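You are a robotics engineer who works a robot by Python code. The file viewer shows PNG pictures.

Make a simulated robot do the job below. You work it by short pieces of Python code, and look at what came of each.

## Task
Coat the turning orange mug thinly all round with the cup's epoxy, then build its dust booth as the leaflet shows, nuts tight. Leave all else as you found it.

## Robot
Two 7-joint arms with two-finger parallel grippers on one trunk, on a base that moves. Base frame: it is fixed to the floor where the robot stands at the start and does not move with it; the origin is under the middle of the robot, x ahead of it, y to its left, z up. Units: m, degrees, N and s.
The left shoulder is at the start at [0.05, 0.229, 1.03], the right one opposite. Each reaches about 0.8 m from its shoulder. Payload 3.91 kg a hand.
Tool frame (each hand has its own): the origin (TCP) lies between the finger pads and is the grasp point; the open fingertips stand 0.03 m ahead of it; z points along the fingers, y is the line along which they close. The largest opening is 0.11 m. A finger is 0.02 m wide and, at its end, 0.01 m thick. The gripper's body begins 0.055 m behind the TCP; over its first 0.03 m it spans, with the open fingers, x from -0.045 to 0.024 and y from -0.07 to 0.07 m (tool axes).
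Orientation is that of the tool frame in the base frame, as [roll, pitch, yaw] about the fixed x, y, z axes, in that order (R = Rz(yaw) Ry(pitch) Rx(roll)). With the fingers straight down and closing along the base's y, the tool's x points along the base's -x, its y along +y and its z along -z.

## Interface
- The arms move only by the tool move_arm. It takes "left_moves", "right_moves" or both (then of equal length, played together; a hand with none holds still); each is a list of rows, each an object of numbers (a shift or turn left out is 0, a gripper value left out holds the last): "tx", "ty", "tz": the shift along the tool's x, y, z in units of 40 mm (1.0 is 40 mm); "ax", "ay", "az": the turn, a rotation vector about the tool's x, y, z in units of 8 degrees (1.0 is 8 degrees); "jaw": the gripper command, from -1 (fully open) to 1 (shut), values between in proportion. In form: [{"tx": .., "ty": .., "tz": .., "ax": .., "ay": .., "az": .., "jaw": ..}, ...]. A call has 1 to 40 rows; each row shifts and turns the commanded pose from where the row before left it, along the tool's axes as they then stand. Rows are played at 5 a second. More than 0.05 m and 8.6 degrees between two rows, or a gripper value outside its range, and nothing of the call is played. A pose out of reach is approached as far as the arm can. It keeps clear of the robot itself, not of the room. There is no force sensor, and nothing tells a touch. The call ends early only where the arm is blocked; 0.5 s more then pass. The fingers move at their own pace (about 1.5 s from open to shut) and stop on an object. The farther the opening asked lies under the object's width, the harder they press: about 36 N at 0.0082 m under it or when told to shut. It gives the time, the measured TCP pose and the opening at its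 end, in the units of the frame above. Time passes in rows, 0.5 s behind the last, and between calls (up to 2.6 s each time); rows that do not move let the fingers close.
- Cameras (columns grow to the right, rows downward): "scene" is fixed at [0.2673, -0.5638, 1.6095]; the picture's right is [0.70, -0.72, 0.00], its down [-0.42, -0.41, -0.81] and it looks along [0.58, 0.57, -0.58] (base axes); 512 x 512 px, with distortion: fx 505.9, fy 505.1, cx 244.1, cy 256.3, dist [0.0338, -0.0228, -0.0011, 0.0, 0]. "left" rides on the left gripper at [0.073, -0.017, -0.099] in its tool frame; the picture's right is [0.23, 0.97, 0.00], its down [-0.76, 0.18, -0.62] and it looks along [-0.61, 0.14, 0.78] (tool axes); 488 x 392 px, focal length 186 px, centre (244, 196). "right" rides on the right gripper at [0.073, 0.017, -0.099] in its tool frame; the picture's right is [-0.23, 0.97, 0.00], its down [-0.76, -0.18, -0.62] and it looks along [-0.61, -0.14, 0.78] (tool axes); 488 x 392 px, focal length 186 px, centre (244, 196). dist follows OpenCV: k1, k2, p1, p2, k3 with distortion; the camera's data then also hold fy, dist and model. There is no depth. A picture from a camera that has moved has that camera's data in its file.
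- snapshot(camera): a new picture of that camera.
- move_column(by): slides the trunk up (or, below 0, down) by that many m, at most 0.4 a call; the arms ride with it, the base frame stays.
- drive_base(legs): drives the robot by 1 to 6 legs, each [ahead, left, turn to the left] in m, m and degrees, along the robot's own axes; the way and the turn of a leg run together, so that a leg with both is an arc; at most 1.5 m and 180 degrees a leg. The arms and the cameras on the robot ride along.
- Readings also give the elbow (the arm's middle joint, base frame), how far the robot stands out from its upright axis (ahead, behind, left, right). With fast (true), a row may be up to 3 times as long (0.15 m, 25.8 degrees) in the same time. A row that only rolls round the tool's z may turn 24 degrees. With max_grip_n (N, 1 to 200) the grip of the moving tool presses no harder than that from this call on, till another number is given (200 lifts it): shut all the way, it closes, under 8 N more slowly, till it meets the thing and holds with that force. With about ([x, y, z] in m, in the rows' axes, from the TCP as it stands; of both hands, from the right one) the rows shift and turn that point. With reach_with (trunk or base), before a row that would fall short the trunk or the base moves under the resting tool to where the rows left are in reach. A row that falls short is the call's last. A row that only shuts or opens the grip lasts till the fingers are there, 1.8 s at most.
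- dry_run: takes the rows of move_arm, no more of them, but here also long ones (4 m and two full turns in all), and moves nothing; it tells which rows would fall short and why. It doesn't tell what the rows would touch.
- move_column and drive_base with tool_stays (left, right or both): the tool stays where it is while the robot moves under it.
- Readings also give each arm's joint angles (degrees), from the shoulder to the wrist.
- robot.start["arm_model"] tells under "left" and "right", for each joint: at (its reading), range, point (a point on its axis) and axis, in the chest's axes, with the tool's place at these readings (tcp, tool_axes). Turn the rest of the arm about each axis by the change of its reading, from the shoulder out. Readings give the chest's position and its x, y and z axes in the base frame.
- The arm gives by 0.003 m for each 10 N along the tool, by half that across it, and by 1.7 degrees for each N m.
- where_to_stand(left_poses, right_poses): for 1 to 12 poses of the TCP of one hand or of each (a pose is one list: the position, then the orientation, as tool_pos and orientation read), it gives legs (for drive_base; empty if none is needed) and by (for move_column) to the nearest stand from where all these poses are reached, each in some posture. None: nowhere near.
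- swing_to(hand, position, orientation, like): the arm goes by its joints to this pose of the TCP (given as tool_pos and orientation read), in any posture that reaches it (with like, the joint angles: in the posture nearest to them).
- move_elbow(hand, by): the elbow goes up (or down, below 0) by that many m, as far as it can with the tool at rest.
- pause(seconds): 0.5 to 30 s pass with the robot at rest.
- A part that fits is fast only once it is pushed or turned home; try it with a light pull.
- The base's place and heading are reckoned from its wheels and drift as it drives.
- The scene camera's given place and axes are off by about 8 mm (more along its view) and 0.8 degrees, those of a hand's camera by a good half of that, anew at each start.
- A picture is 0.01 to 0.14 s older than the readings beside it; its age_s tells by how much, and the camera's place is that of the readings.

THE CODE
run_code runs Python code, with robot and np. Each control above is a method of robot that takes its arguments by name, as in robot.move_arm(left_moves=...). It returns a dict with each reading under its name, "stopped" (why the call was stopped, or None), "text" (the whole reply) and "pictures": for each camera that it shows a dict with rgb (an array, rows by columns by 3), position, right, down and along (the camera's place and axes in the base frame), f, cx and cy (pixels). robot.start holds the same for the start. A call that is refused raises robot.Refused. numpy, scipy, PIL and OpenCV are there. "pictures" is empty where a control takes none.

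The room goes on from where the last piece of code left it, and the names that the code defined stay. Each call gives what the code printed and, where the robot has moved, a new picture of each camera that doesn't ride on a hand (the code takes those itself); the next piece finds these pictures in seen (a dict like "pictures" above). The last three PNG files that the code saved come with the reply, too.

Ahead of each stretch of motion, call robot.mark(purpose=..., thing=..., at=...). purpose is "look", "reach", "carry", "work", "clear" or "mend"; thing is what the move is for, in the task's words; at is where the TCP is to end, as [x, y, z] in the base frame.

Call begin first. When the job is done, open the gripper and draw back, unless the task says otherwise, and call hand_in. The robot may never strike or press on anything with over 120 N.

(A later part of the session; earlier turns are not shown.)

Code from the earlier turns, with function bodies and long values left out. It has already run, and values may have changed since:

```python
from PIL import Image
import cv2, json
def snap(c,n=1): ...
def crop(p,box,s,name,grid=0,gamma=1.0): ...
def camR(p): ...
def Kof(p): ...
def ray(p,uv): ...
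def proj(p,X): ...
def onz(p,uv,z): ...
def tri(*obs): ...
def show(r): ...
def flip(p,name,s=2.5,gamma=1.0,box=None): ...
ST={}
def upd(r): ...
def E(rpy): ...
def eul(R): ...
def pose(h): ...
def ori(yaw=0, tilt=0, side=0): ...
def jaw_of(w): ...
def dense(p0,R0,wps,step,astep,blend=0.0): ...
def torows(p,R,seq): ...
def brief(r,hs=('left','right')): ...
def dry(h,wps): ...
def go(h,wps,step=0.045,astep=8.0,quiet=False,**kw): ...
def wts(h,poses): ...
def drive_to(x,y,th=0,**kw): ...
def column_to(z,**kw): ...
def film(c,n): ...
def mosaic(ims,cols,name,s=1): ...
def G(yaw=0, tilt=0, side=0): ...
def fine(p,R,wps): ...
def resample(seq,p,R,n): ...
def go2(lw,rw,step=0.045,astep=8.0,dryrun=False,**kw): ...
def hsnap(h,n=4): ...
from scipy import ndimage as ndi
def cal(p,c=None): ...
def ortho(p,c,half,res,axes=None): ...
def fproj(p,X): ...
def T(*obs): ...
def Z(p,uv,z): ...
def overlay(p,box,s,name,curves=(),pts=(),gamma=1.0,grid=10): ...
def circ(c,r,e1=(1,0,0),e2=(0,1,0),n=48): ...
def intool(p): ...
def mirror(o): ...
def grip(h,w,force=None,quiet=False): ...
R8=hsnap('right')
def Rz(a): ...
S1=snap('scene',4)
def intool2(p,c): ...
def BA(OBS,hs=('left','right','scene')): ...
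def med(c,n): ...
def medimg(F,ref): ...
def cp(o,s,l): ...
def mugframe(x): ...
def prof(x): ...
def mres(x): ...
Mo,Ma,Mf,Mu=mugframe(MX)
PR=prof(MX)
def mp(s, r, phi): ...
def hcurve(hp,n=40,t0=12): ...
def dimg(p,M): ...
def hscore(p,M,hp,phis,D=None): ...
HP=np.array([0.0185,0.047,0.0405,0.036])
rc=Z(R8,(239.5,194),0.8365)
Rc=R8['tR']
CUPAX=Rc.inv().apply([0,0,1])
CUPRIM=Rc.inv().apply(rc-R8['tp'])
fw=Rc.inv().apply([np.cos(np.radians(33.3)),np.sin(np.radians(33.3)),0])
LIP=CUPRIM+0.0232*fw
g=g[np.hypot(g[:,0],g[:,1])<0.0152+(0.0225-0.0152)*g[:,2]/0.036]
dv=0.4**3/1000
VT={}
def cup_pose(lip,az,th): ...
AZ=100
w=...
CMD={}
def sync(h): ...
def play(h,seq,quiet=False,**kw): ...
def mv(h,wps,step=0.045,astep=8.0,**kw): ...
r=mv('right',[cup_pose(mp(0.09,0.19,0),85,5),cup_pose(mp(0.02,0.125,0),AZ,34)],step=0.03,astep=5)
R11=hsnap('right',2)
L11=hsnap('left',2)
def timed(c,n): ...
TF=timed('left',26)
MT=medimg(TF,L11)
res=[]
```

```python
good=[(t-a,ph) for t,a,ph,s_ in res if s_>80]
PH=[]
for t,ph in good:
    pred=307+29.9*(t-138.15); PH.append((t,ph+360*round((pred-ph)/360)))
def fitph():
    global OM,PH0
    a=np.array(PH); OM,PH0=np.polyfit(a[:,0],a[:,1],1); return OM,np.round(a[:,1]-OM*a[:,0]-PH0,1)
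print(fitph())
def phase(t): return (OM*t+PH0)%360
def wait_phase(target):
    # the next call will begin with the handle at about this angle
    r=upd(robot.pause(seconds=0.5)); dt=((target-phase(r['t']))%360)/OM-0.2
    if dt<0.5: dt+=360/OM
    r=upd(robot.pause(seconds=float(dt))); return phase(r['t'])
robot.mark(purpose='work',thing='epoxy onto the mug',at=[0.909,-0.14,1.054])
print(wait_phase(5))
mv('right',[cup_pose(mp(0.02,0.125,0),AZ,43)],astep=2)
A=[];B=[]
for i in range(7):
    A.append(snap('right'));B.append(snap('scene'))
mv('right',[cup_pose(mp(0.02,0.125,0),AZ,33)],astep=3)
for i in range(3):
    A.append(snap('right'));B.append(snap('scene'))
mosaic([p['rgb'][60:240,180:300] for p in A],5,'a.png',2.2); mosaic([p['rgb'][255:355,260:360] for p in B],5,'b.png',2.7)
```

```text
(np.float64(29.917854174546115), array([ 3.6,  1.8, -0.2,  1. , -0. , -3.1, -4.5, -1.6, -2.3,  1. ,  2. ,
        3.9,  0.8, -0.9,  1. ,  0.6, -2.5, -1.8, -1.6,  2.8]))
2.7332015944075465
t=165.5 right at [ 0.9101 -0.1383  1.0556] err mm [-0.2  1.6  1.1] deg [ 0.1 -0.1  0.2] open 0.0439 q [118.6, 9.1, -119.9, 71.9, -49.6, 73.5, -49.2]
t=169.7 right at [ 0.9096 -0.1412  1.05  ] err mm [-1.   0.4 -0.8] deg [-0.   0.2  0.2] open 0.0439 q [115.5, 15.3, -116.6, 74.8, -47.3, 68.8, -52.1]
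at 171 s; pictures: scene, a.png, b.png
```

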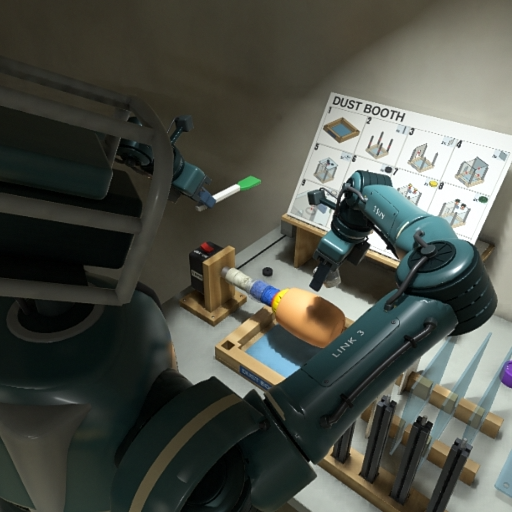

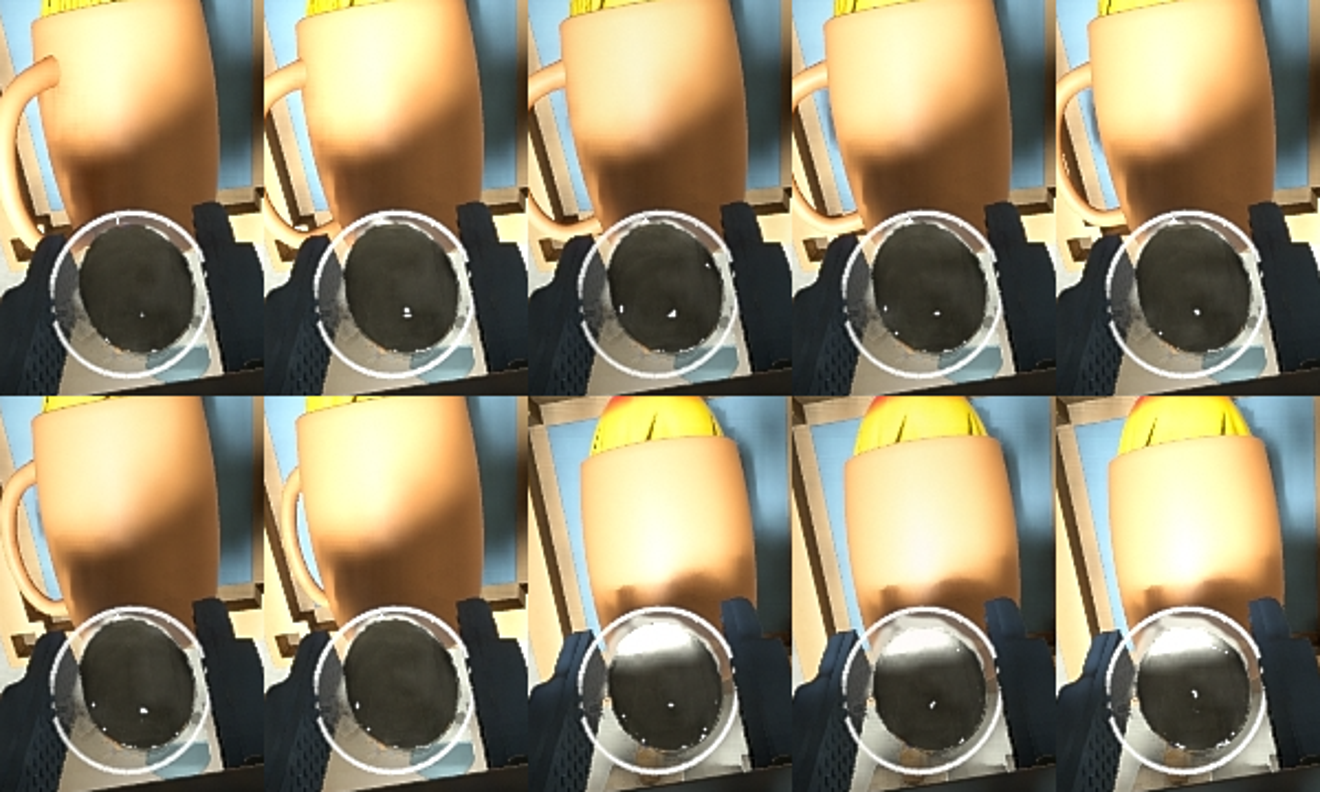

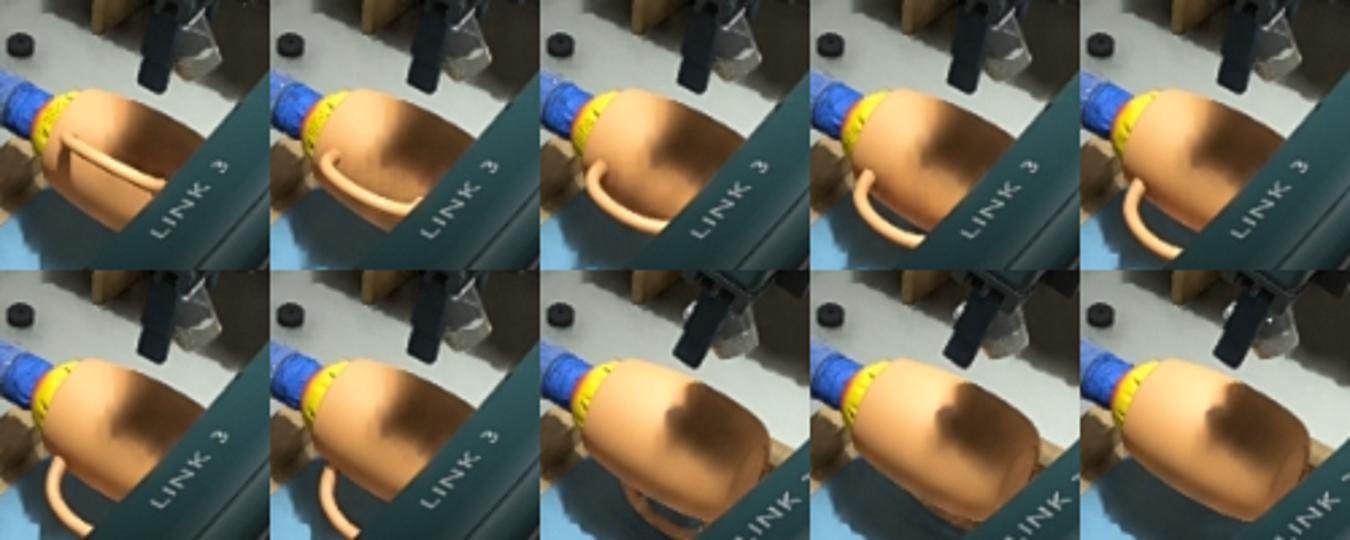

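```python
print(wait_phase(350))
mv('right',[cup_pose(mp(0.02,0.125,0),AZ,44),cup_pose(mp(0.02,0.125,0),AZ,50)],astep=3)
A=[];B=[]
for i in range(10):
    A.append(snap('right'));B.append(snap('left'))
mv('right',[cup_pose(mp(0.02,0.125,0),AZ,41)],astep=3)
for i in range(2):
    A.append(snap('right'));B.append(snap('left'))
mosaic([p['rgb'][60:240,180:300] for p in A],6,'a.png',1.9); mosaic([p['rgb'][130:205,310:440] for p in B],3,'b.png',3.3)
```

```text
346.78852460168764
t=177.5 right at [ 0.9092 -0.1386  1.0571] err mm [-0.8 -0.2  0.1] deg [0.1 0.1 0.1] open 0.0439 q [119.5, 5.1, -121.0, 69.6, -51.9, 77.8, -47.3]
t=182.4 right at [ 0.9111 -0.1405  1.0541] err mm [ 0.7 -0.2  0.3] deg [ 0.  -0.2  0.1] open 0.0439 q [118.1, 10.6, -119.3, 72.9, -49.4, 72.3, -49.5]
at 183 s; pictures: scene, a.png, b.png
```

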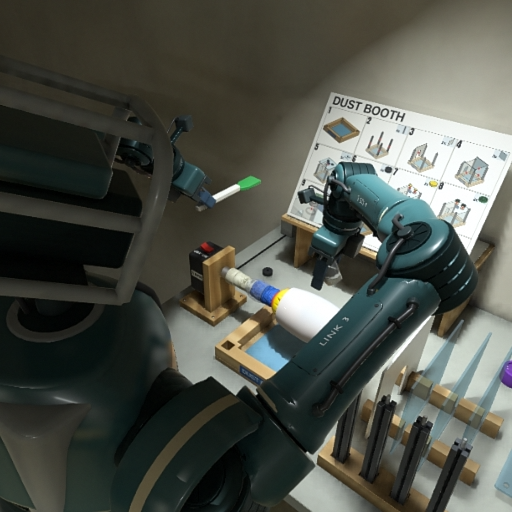

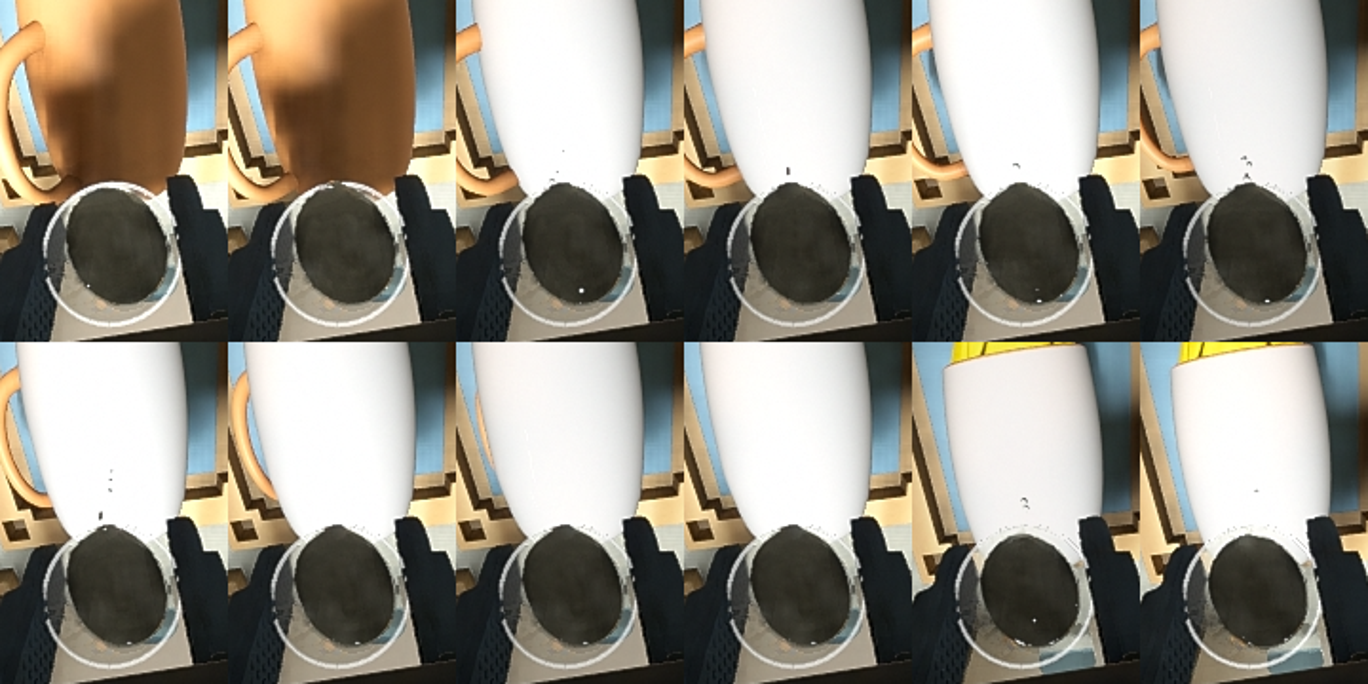

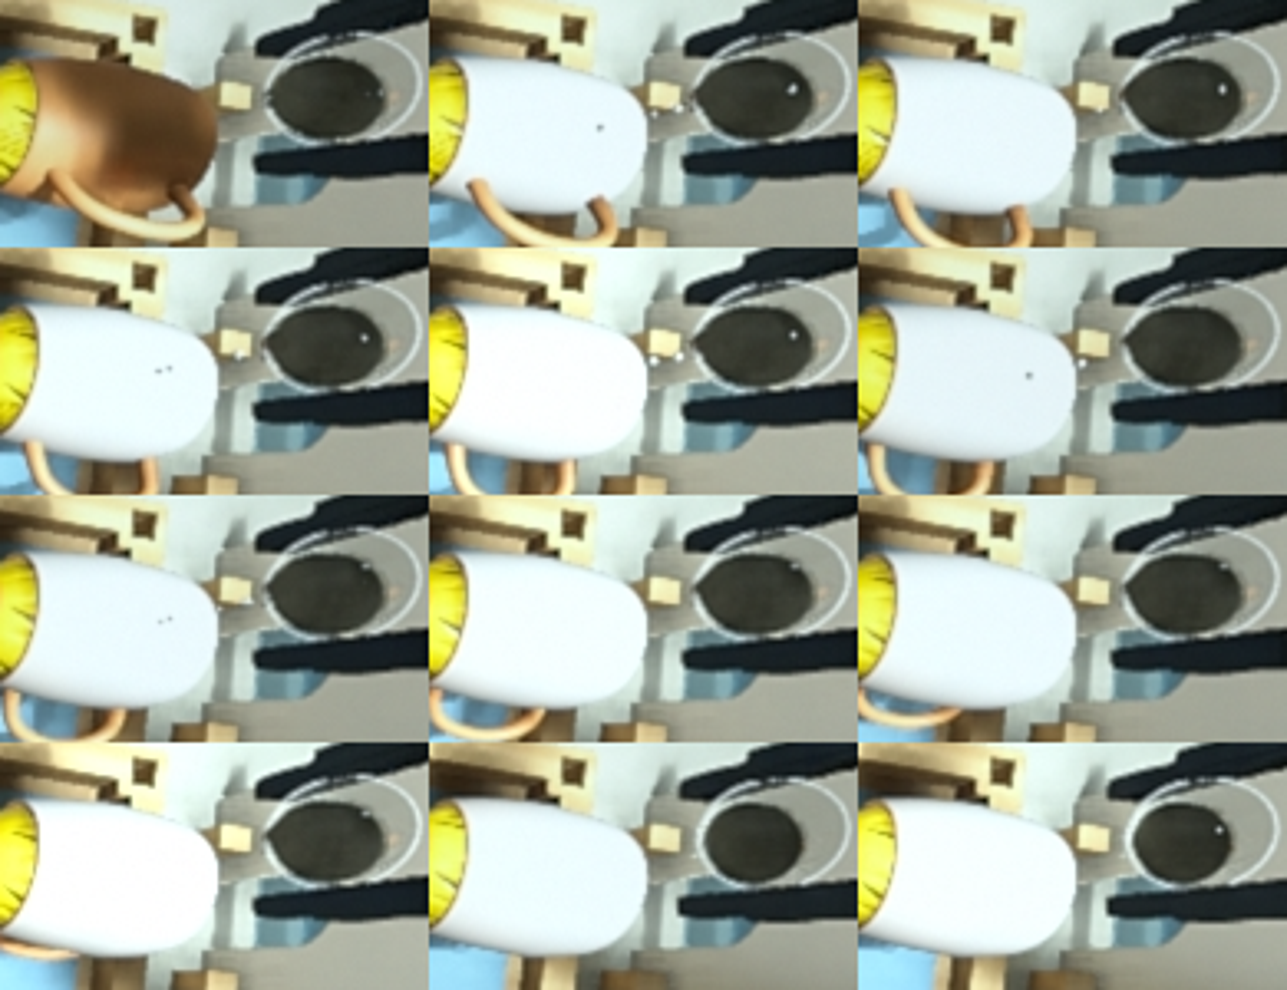

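```python
A=[];B=[];C=[]
for i in range(18):
    A.append(snap('right'));B.append(snap('left'));C.append(snap('scene'))
def stretch(a,lo=170,hi=255): return np.clip((a.astype(float)-lo)*255/(hi-lo),0,255).astype(np.uint8)
mosaic([stretch(p['rgb'][55:170,185:300]) for p in A],6,'a.png',2); mosaic([stretch(p['rgb'][140:200,310:385]) for p in B],6,'b.png',3); mosaic([p['rgb'][270:350,265:345] for p in C],6,'c.png',2.8)
print([tuple(p['rgb'][110,240]) for p in A[:5]])
```

```text
[(np.uint8(255), np.uint8(255), np.uint8(255)), (np.uint8(255), np.uint8(255), np.uint8(255)), (np.uint8(255), np.uint8(255), np.uint8(255)), (np.uint8(255), np.uint8(255), np.uint8(255)), (np.uint8(255), np.uint8(255), np.uint8(255))]
at 196 s; pictures: a.png, b.png, c.png
```

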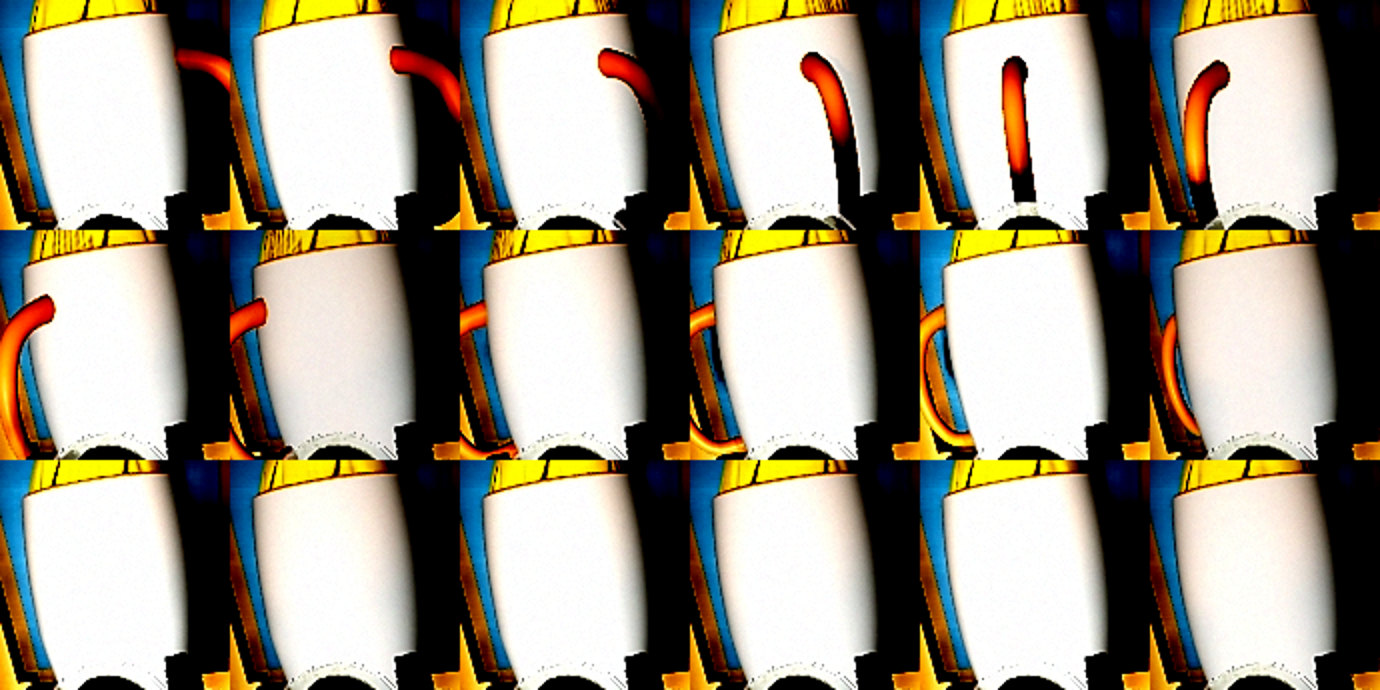

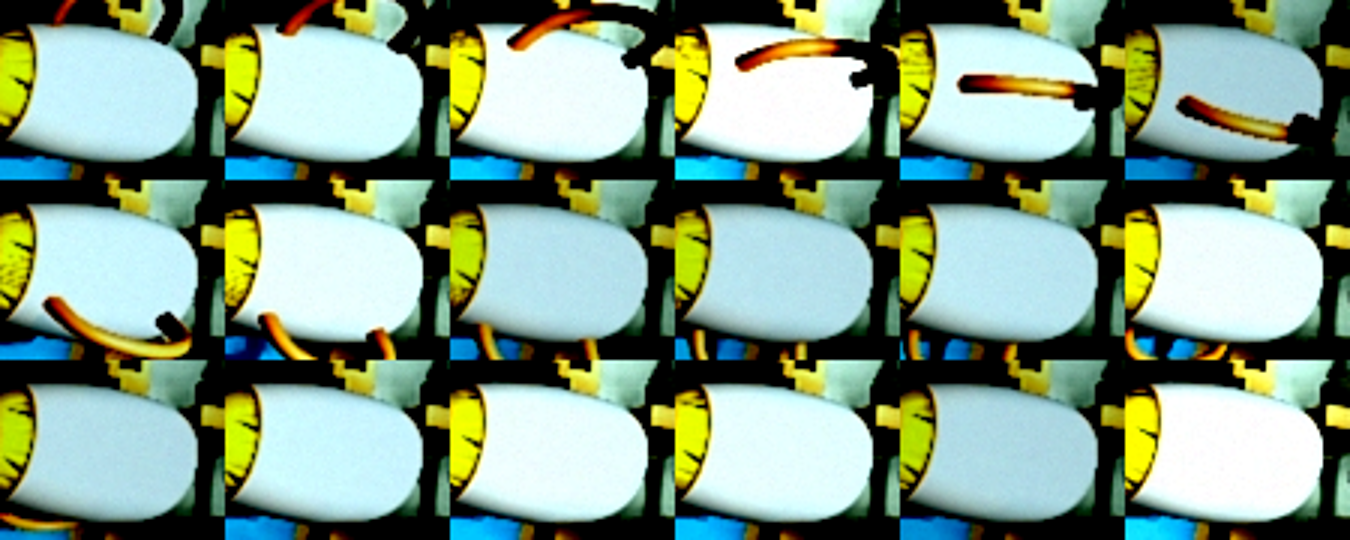

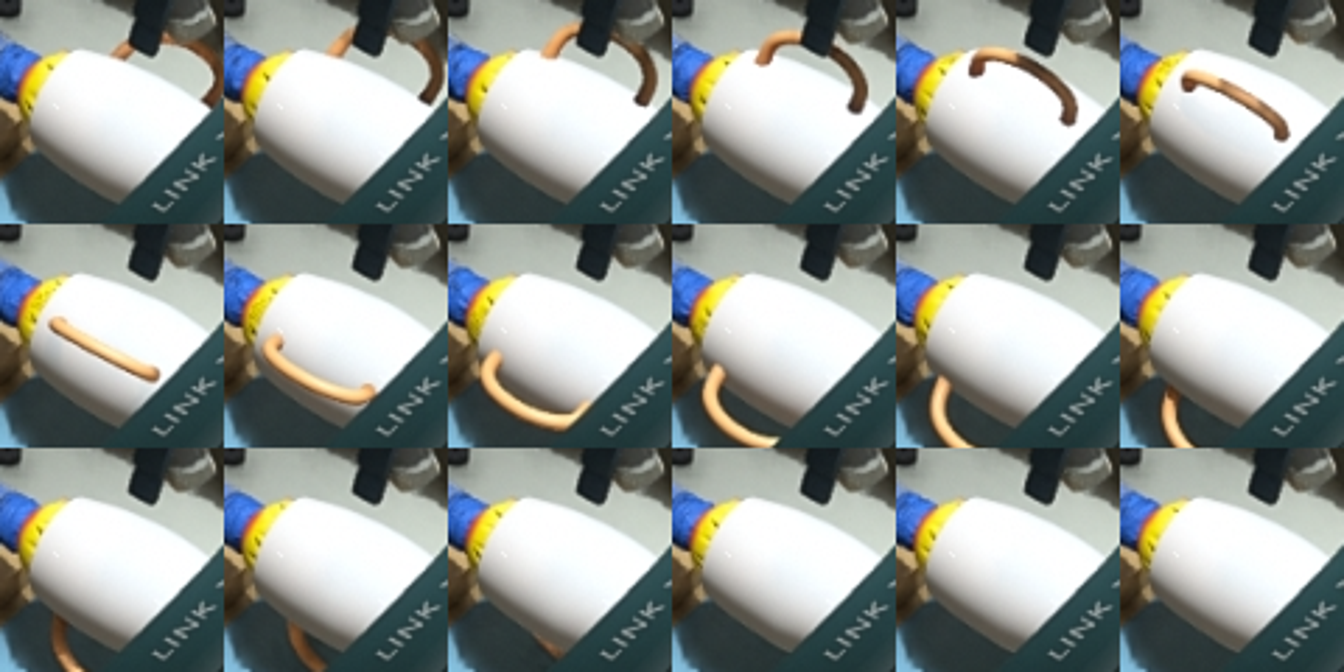

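```python
SS=np.arange(-0.040,0.082,0.001); TH=np.arange(0,360,1.5)
def handle_phase(p,ref):
    a=p['rgb'].astype(float); org=ndi.gaussian_filter(np.clip((a[...,0]-a[...,2])/(a.sum(2)+30)*5,0,1),0.8)
    D=ndi.gaussian_filter(np.minimum(dimg(p,ref),120),1.0)
    z=hscore(p,ref,HP,np.arange(0,360,1.),D); return z.argmax(),z.max()
def unwrap(F,ref,phs,half=60):
    q=cal(ref); d=q['position']-Mo; pc=np.degrees(np.arctan2(d@Mf,d@Mu))
    acc=np.zeros((len(TH),len(SS),3));W=np.zeros((len(TH),len(SS),1))
    for p,ph in zip(F,phs):
        T_,S_=np.meshgrid(TH+ph,SS,indexing='ij'); uv=fproj(q,mp(S_,PR(S_),T_).reshape(-1,3)).reshape(T_.shape+(2,)).astype(np.float32)
        a=cv2.remap(p['rgb'].astype(np.float32),uv[...,0],uv[...,1],cv2.INTER_LINEAR); b=cv2.remap(ref['rgb'].astype(np.float32),uv[...,0],uv[...,1],cv2.INTER_LINEAR)
        w=(np.abs((T_-pc+180)%360-180)<half)[...,None]&(b.mean(2,keepdims=True)>150)
        dd=a-b; dd-=np.median(dd[w[...,0]],0); w=w&(np.abs(dd).max(2,keepdims=True)<40)
        acc+=dd*w;W+=w
    return acc/np.maximum(W,1)
out=[]
for F,ref in((B,L11),(C,S1),(A,hsnap('right',1))):
    M=medimg(F,ref); hp=[handle_phase(p,M) for p in F]; idx=[i for i,(a,b) in enumerate(hp) if b>70]
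    u=np.unwrap(np.radians([hp[i][0] for i in idx])); k=np.polyfit(idx,np.degrees(u),1); print(k,len(idx))
    U=unwrap(F,M,np.polyval(k,np.arange(len(F)))); out.append(np.clip(128+U*15,0,255).astype(np.uint8))
mosaic(out,3,'a.png',3.5)
crop(snap('right',1),(200,140,290,240),9,'b.png',10)
```

```text
[ 16.6099 301.4945] 13
[ 17.6883 298.3831] 10
[-22.9301 283.9487] 12
at 202 s; pictures: a.png, b.png
```

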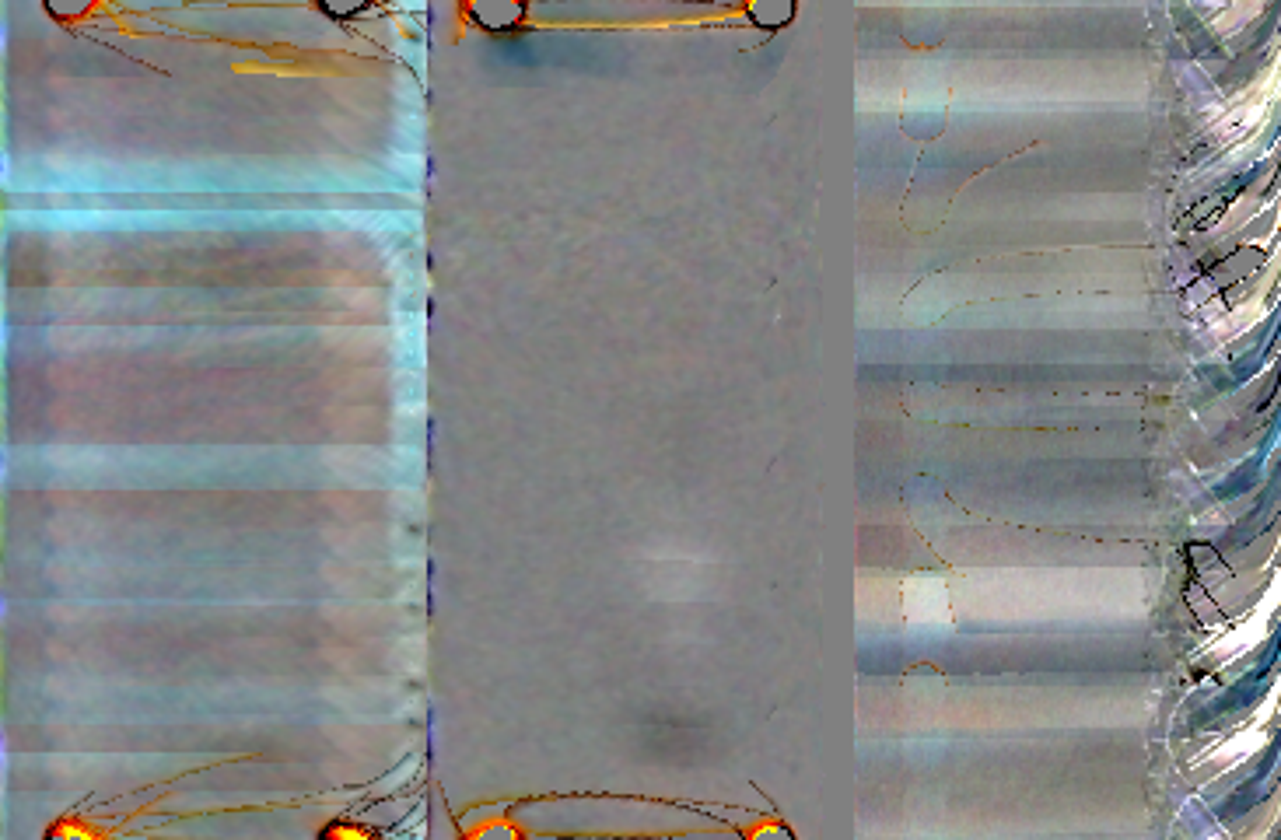

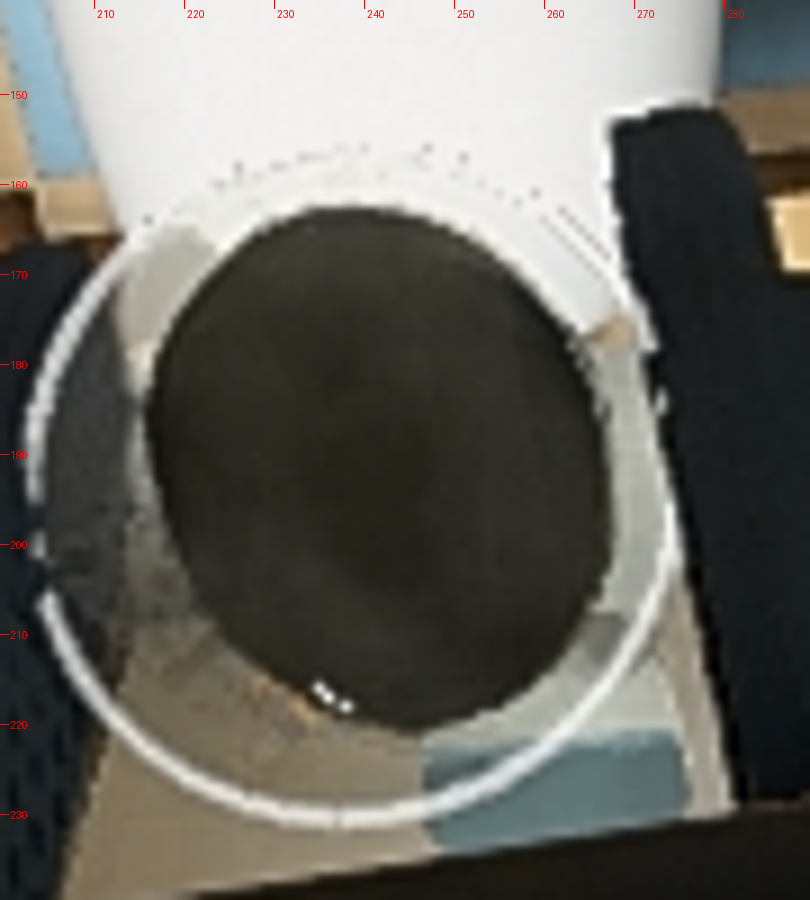

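```python
def scenefilm(n):
    r=upd(robot.pause(seconds=0.5)); t0=r['t']; F=[robot.snapshot(camera='scene')['pictures']['scene'] for i in range(n)]
    r=upd(robot.pause(seconds=0.5)); t1=r['t']-0.5-0.2
    for i,p in enumerate(F): p['t']=t0+(t1-t0)*i/n-p['age_s']
    return F
FB=scenefilm(66)
MB=medimg(FB,S1)
def film_phases(F,M):
    hp=[handle_phase(p,M) for p in F]; ts=np.array([p['t'] for p in F]); pred=OM*ts+PH0
    d=np.array([((a-q+180)%360-180) for (a,b),q in zip(hp,pred)]); ok=np.array([b>70 for a,b in hp])&(np.abs(d)<25)
    return pred+np.interp(ts,ts[ok],ndi.uniform_filter1d(d[ok],3)),d[ok]
phB,d=film_phases(FB,MB); print(np.round(d))
def samp(p,q,S_,T_):
    uv=fproj(q,mp(S_,PR(S_),T_).reshape(-1,3)).reshape(T_.shape+(2,)).astype(np.float32)
    return cv2.remap(p['rgb'].astype(np.float32),uv[...,0],uv[...,1],cv2.INTER_LINEAR)
PHI=np.arange(-40,140,1.5); T_,S_=np.meshgrid(PHI,SS,indexing='ij'); q=cal(S1)
I0=samp(MB,q,S_,T_); ims=[I0.astype(np.uint8)]
for i in range(0,66,2):
    dd=samp(FB[i],q,S_,T_).mean(2)-I0.mean(2); dd-=np.median(dd); ims.append(np.repeat(np.clip(128+dd*10,0,255).astype(np.uint8)[...,None],3,2))
mosaic(ims,9,'a.png',1.3); print(np.round(phB[::2]%360)); print(I0[::6,60].round())
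```

```text
[8. 8. 7. 6. 5. 2. 3. 5. 4. 5. 7. 7. 7. 7. 7. 8. 8. 9. 8. 9. 9. 8. 8. 8.
 8. 7. 8. 8. 7. 7. 6. 4. 6.]
[144. 156. 167. 178. 188. 200. 211. 222. 233. 245. 255. 267. 278. 287.
 296. 306. 318. 329. 341. 353.   7.  18.  29.  41.  53.  63.  74.  85.
  96. 106. 117. 127. 138.]
[[224. 231. 229.]
 [235. 242. 241.]
 [248. 254. 254.]
 [251. 255. 255.]
 [254. 255. 255.]
 [254. 255. 255.]
 [254. 255. 255.]
 [252. 255. 255.]
 [249. 254. 255.]
 [242. 248. 251.]
 [234. 239. 240.]
 [223. 224. 224.]
 [203. 203. 201.]
 [176. 174. 170.]
 [139. 136. 131.]
 [ 97.  92.  83.]
 [ 90.  84.  74.]
 [ 88.  85.  77.]
 [ 77.  78.  72.]
 [ 72.  75.  70.]]
at 218 s; pictures: scene, a.png
```

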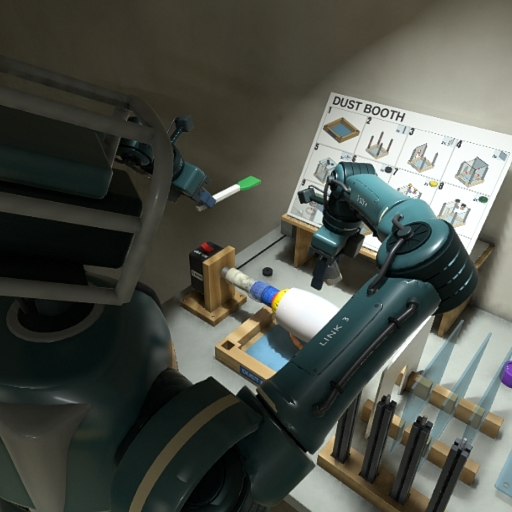

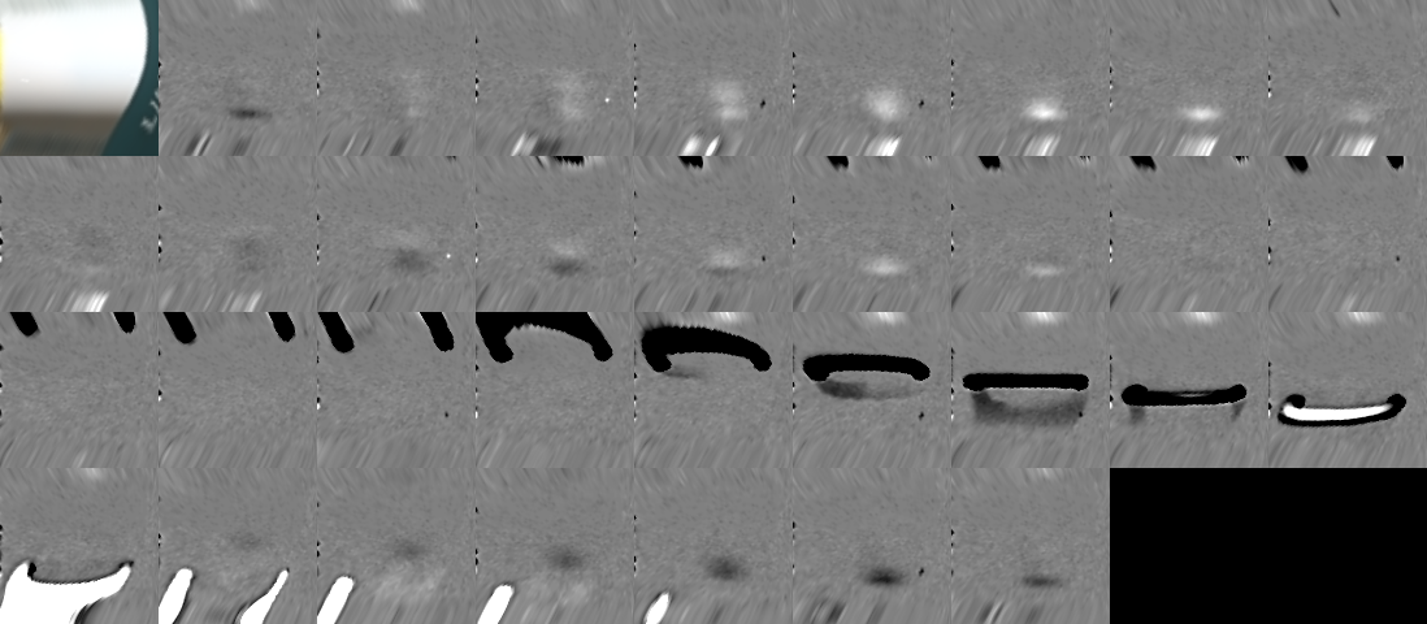

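```python
a=np.array(PH); OM=30.0; PH0=np.mean(a[:,1]-30*a[:,0]); print(PH0%360, np.round(film_phases(FB,MB)[1].mean(),1))
import matplotlib; matplotlib.use('Agg'); import matplotlib.pyplot as plt
def thick(F,M=None,band=(50,93),smooth=1.5):
    M=medimg(F,S1) if M is None else M
    ph,d=film_phases(F,M); q=cal(S1)
    PHI=np.arange(band[0],band[1],1.5); T_,S_=np.meshgrid(PHI,SS,indexing='ij')
    I0=samp(M,q,S_,T_).mean(2); g=(samp(M,q,S_,T_+1.5).mean(2)-samp(M,q,S_,T_-1.5).mean(2))/3; g=ndi.gaussian_filter(g,(1,2))
    col=samp(M,q,S_,T_); okm=(np.abs(col[...,0]-col[...,2])<25)&(I0>100)&(g<-0.3)
    num=np.zeros((len(TH),len(SS)));den=num.copy()
    Tn,Sn=np.meshgrid(np.arange(20,50,1.5),SS[10:90],indexing='ij'); In=samp(M,q,Sn,Tn).mean(2)
    for p,h in zip(F,ph):
        c=samp(p,q,S_,T_); dd=c.mean(2)-I0; dd-=np.median(dd[okm&(np.abs(dd)<25)])*I0/200
        bad=ndi.binary_dilation(np.abs((c[...,0]-c[...,2])-(col[...,0]-col[...,2]))>12,iterations=3)
        w=okm&~bad&(np.abs(dd)<45); k=np.round(((PHI-h)%360)/1.5).astype(int)%len(TH)
        num[k]+=w*dd*g; den[k]+=w*g*g
    sl=ndi.gaussian_filter(num,smooth,mode=('wrap','nearest'))/(ndi.gaussian_filter(den,smooth,mode=('wrap','nearest'))+0.3)
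    sl-=sl.mean(0)
    h=np.cumsum(-np.radians(sl)*PR(SS)[None]*np.radians(1.5),0)*1000
    return h-np.percentile(h,15,axis=0),sl
def plot_h(hs,name,vmax=None):
    fig,ax=plt.subplots(len(hs),1,figsize=(12,4.2*len(hs)),squeeze=False)
    for a,h in zip(ax[:,0],hs):
        im=a.imshow(h.T,extent=[0,360,SS[-1]*1000,SS[0]*1000],aspect='auto',vmax=vmax); plt.colorbar(im,ax=a)
    plt.tight_layout(); plt.savefig(name,dpi=90); plt.close()
h1,sl1=thick(FB); plot_h([h1,sl1],'a.png')
m=(SS>0.005)&(SS<0.055); print('ml',(h1[:,m]*PR(SS[m])*1000*np.radians(1.5)).sum()/1000)
```

```text
118.09749999999985 1.4
Traceback (most recent call last):
  File "code41", line 3, in <module>
    import matplotlib; matplotlib.use('Agg'); import matplotlib.pyplot as plt
    ^^^^^^^^^^^^^^^^^
ModuleNotFoundError: No module named 'matplotlib'
at 218 s; pictures: none, as the robot has not moved
```

```python
def thick(F,M=None,band=(50,93),smooth=1.5):
    M=medimg(F,S1) if M is None else M
    ph,d=film_phases(F,M); q=cal(S1)
    PHI=np.arange(band[0],band[1],1.5); T_,S_=np.meshgrid(PHI,SS,indexing='ij')
    I0=samp(M,q,S_,T_).mean(2); g=(samp(M,q,S_,T_+1.5).mean(2)-samp(M,q,S_,T_-1.5).mean(2))/3; g=ndi.gaussian_filter(g,(1,2))
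    col=samp(M,q,S_,T_); okm=(np.abs(col[...,0]-col[...,2])<25)&(I0>100)&(g<-0.3)
    num=np.zeros((len(TH),len(SS)));den=num.copy()
    for p,h in zip(F,ph):
        c=samp(p,q,S_,T_); dd=c.mean(2)-I0
        bad=ndi.binary_dilation(np.abs((c[...,0]-c[...,2])-(col[...,0]-col[...,2]))>12,iterations=3)
        if (okm&~bad).sum()>100: dd-=np.median(dd[okm&~bad])*I0/200
        w=okm&~bad&(np.abs(dd)<45); k=np.round(((PHI-h)%360)/1.5).astype(int)%len(TH)
        num[k]+=w*dd*g; den[k]+=w*g*g
    sl=ndi.gaussian_filter(num,smooth,mode=('wrap','nearest'))/(ndi.gaussian_filter(den,smooth,mode=('wrap','nearest'))+0.3)
    sl-=sl.mean(0)
    h=np.cumsum(-np.radians(sl)*PR(SS)[None]*np.radians(1.5),0)*1000
    return h-np.percentile(h,15,axis=0),sl
def plot_h(hs,name,rng):
    out=[]
    for h,(lo,hi) in zip(hs,rng):
        a=cv2.applyColorMap(np.clip((h.T-lo)/(hi-lo)*255,0,255).astype(np.uint8),cv2.COLORMAP_TURBO)[...,::-1]
        a=cv2.resize(a,(1200,int(len(SS)*3)),interpolation=cv2.INTER_LINEAR).copy()
        for t in range(0,360,30): cv2.putText(a,str(t),(int(t/360*1200),12),0,0.4,(255,255,255))
        for s_ in range(-30,90,10): cv2.putText(a,str(s_),(0,(s_+40)*3+4),0,0.4,(255,255,255))
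        cv2.putText(a,'%.2f..%.2f'%(lo,hi),(1050,350),0,0.5,(255,255,255)); out.append(a)
    Image.fromarray(np.vstack(out)).save(name)
h1,sl1=thick(FB); plot_h([h1,sl1],'a.png',[(-0.2,1.2),(-3,3)])
m=(SS>0.005)&(SS<0.055); print('ml',(h1[:,m]*PR(SS[m])*1000*np.radians(1.5)).sum()/1000,h1.max())
```

```text
ml 1.5132012067434983 0.7867172702564356
at 218 s; pictures: a.png
```

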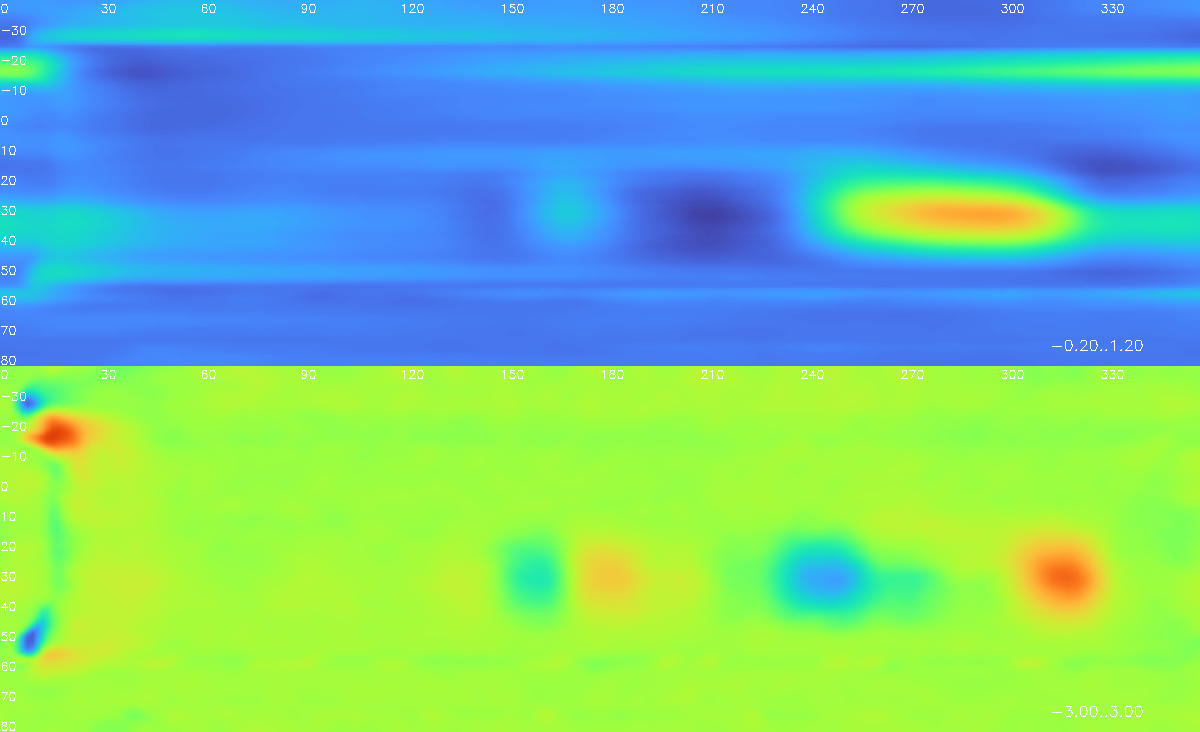

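```python
q=cal(L11)
for s_,r_ in [(0.02,0.125),(0.02,0.1),(0.02,0.075),(0.02,0.06),(0.02,0.048),(0.03,0.048)]: print(s_,r_,fproj(q,mp(s_,r_,0)),fproj(q,mp(s_,r_,10)))
p_,R_=cup_pose(mp(0.02,0.125,0),AZ,50); rt=intool(R11)
for s_,r_ in [(0.02,0.125),(0.02,0.1),(0.02,0.075),(0.02,0.06),(0.02,0.048),(0.03,0.048)]: print(s_,r_,fproj(rt,R_.inv().apply(mp(s_,r_,0)-p_)))
print(phase(177.5),phase(178.1),phase(180.4),phase(182.0))
```

```text
0.02 0.125 [[391.3367 158.5807]] [[388.7488 173.4299]]
0.02 0.1 [[376.8804 161.8895]] [[375.029  172.7813]]
0.02 0.075 [[364.6476 164.6893]] [[363.393  172.2313]]
0.02 0.06 [[358.1711 166.1716]] [[357.2228 171.9396]]
0.02 0.048 [[353.3872 167.2665]] [[352.6607 171.724 ]]
0.03 0.048 [[358.1906 168.0177]] [[357.4603 172.4567]]
0.02 0.125 [[231.5951 160.6161]]
0.02 0.1 [[233.0282 145.0511]]
0.02 0.075 [[234.1172 133.2227]]
0.02 0.06 [[234.6536 127.3971]]
0.02 0.048 [[235.0335 123.2714]]
0.03 0.048 [[236.6518 133.2318]]
43.097499999999854 61.097499999999854 130.09749999999985 178.09749999999985
at 218 s; pictures: none, as the robot has not moved
```

```python
ks=np.array(sorted(VT)); vs=np.array([VT[k] for k in ks])
def tilt_for(v): return float(np.interp(-v,-vs,ks))+5.7
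TD=117.
def spiral(u):
    s_=np.clip(-0.039+0.117*u,-0.033,0.072); return cup_pose(mp(s_,0.125,-1),AZ,tilt_for(13.9-10.7*u))
robot.mark(purpose='work',thing='epoxy onto the mug',at=[float(x) for x in spiral(0.5)[0]])
r=mv('right',[cup_pose(mp(-0.033,0.125,-1),AZ,45),spiral(0)],step=0.012,astep=2)
T0=r['t']; A=[];B=[]
def pour_until(u1):
    while True:
        t=ST['t']+0.55-T0; n=int(min(40,(u1*TD-t)/0.2))
        if n<2: break
        r=play('right',[spiral(min(1,(t+0.2*(i+1)+0.3)/TD))+(None,) for i in range(n)],quiet=True)
        if r['stopped']: break
        A.append(snap('right'));B.append(snap('left'))
    print(ST['t'],(ST['t']-T0)/TD,pose('right')[0])
pour_until(0.3)
mosaic([p['rgb'][60:240,180:300] for p in A],5,'a.png',2.2); mosaic([p['rgb'][120:215,290:440] for p in B],3,'b.png',3)
```

```text
t=220.1 right at [ 0.9057 -0.0854  1.0574] err mm [-2.3 -0.1  0.4] deg [-0.2  0.1  0.1] open 0.0439 q [117.6, -4.1, -119.8, 60.9, -50.7, 80.1, -45.7]
254.6 0.2948717948717949 [ 0.9114 -0.1126  1.0591]
at 255 s; pictures: scene, a.png, b.png
```

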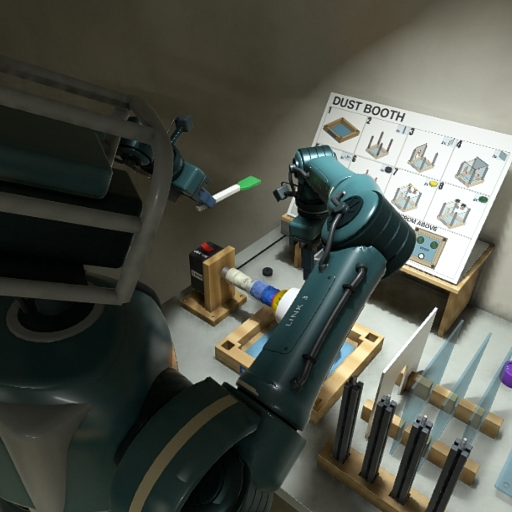

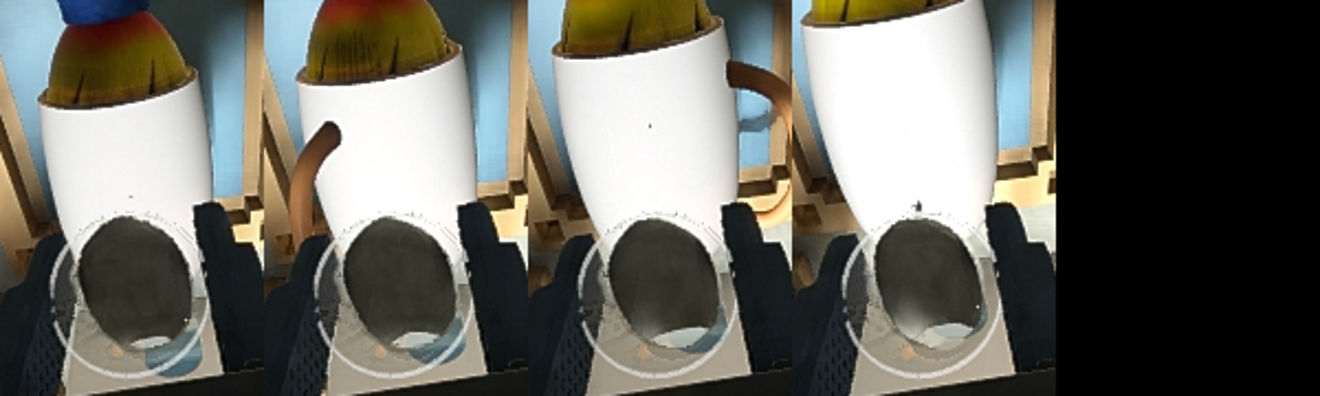

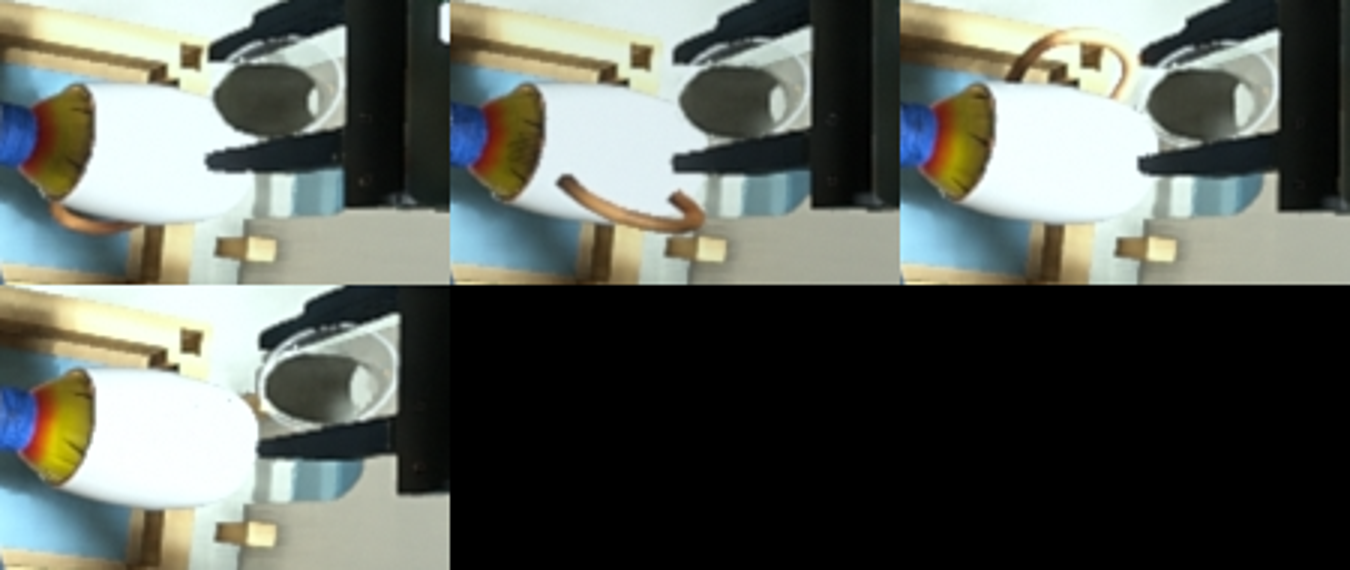

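```python
r=upd(robot.pause(seconds=0.5)); print(r['t']); T0=r['t']-0.2949*TD-0.5
A=[];B=[]
pour_until(1.0)
# tilt back with the lip over the mug
r=mv('right',[cup_pose(mp(0.068,0.125,-1),AZ,55),cup_pose(mp(0.06,0.127,-1),AZ,30)],step=0.01,astep=4)
robot.pause(seconds=1.0)
A.append(snap('right'));B.append(snap('left'))
mosaic([p['rgb'][40:240,180:300] for p in A],6,'a.png',1.9); mosaic([p['rgb'][120:235,290:488] for p in B],3,'b.png',2.2)
```

```text
258.4
340.4 1.000028205128205 [ 0.9233 -0.1858  1.0742]
t=343.5 right at [ 0.9246 -0.1842  1.0631] err mm [ 8.5 -2.6 11.4] deg [ 0.1 -0.2 -0.1] open 0.0439 q [113.7, 22.1, -113.5, 74.0, -48.4, 71.9, -56.9]
at 345 s; pictures: scene, a.png, b.png
```

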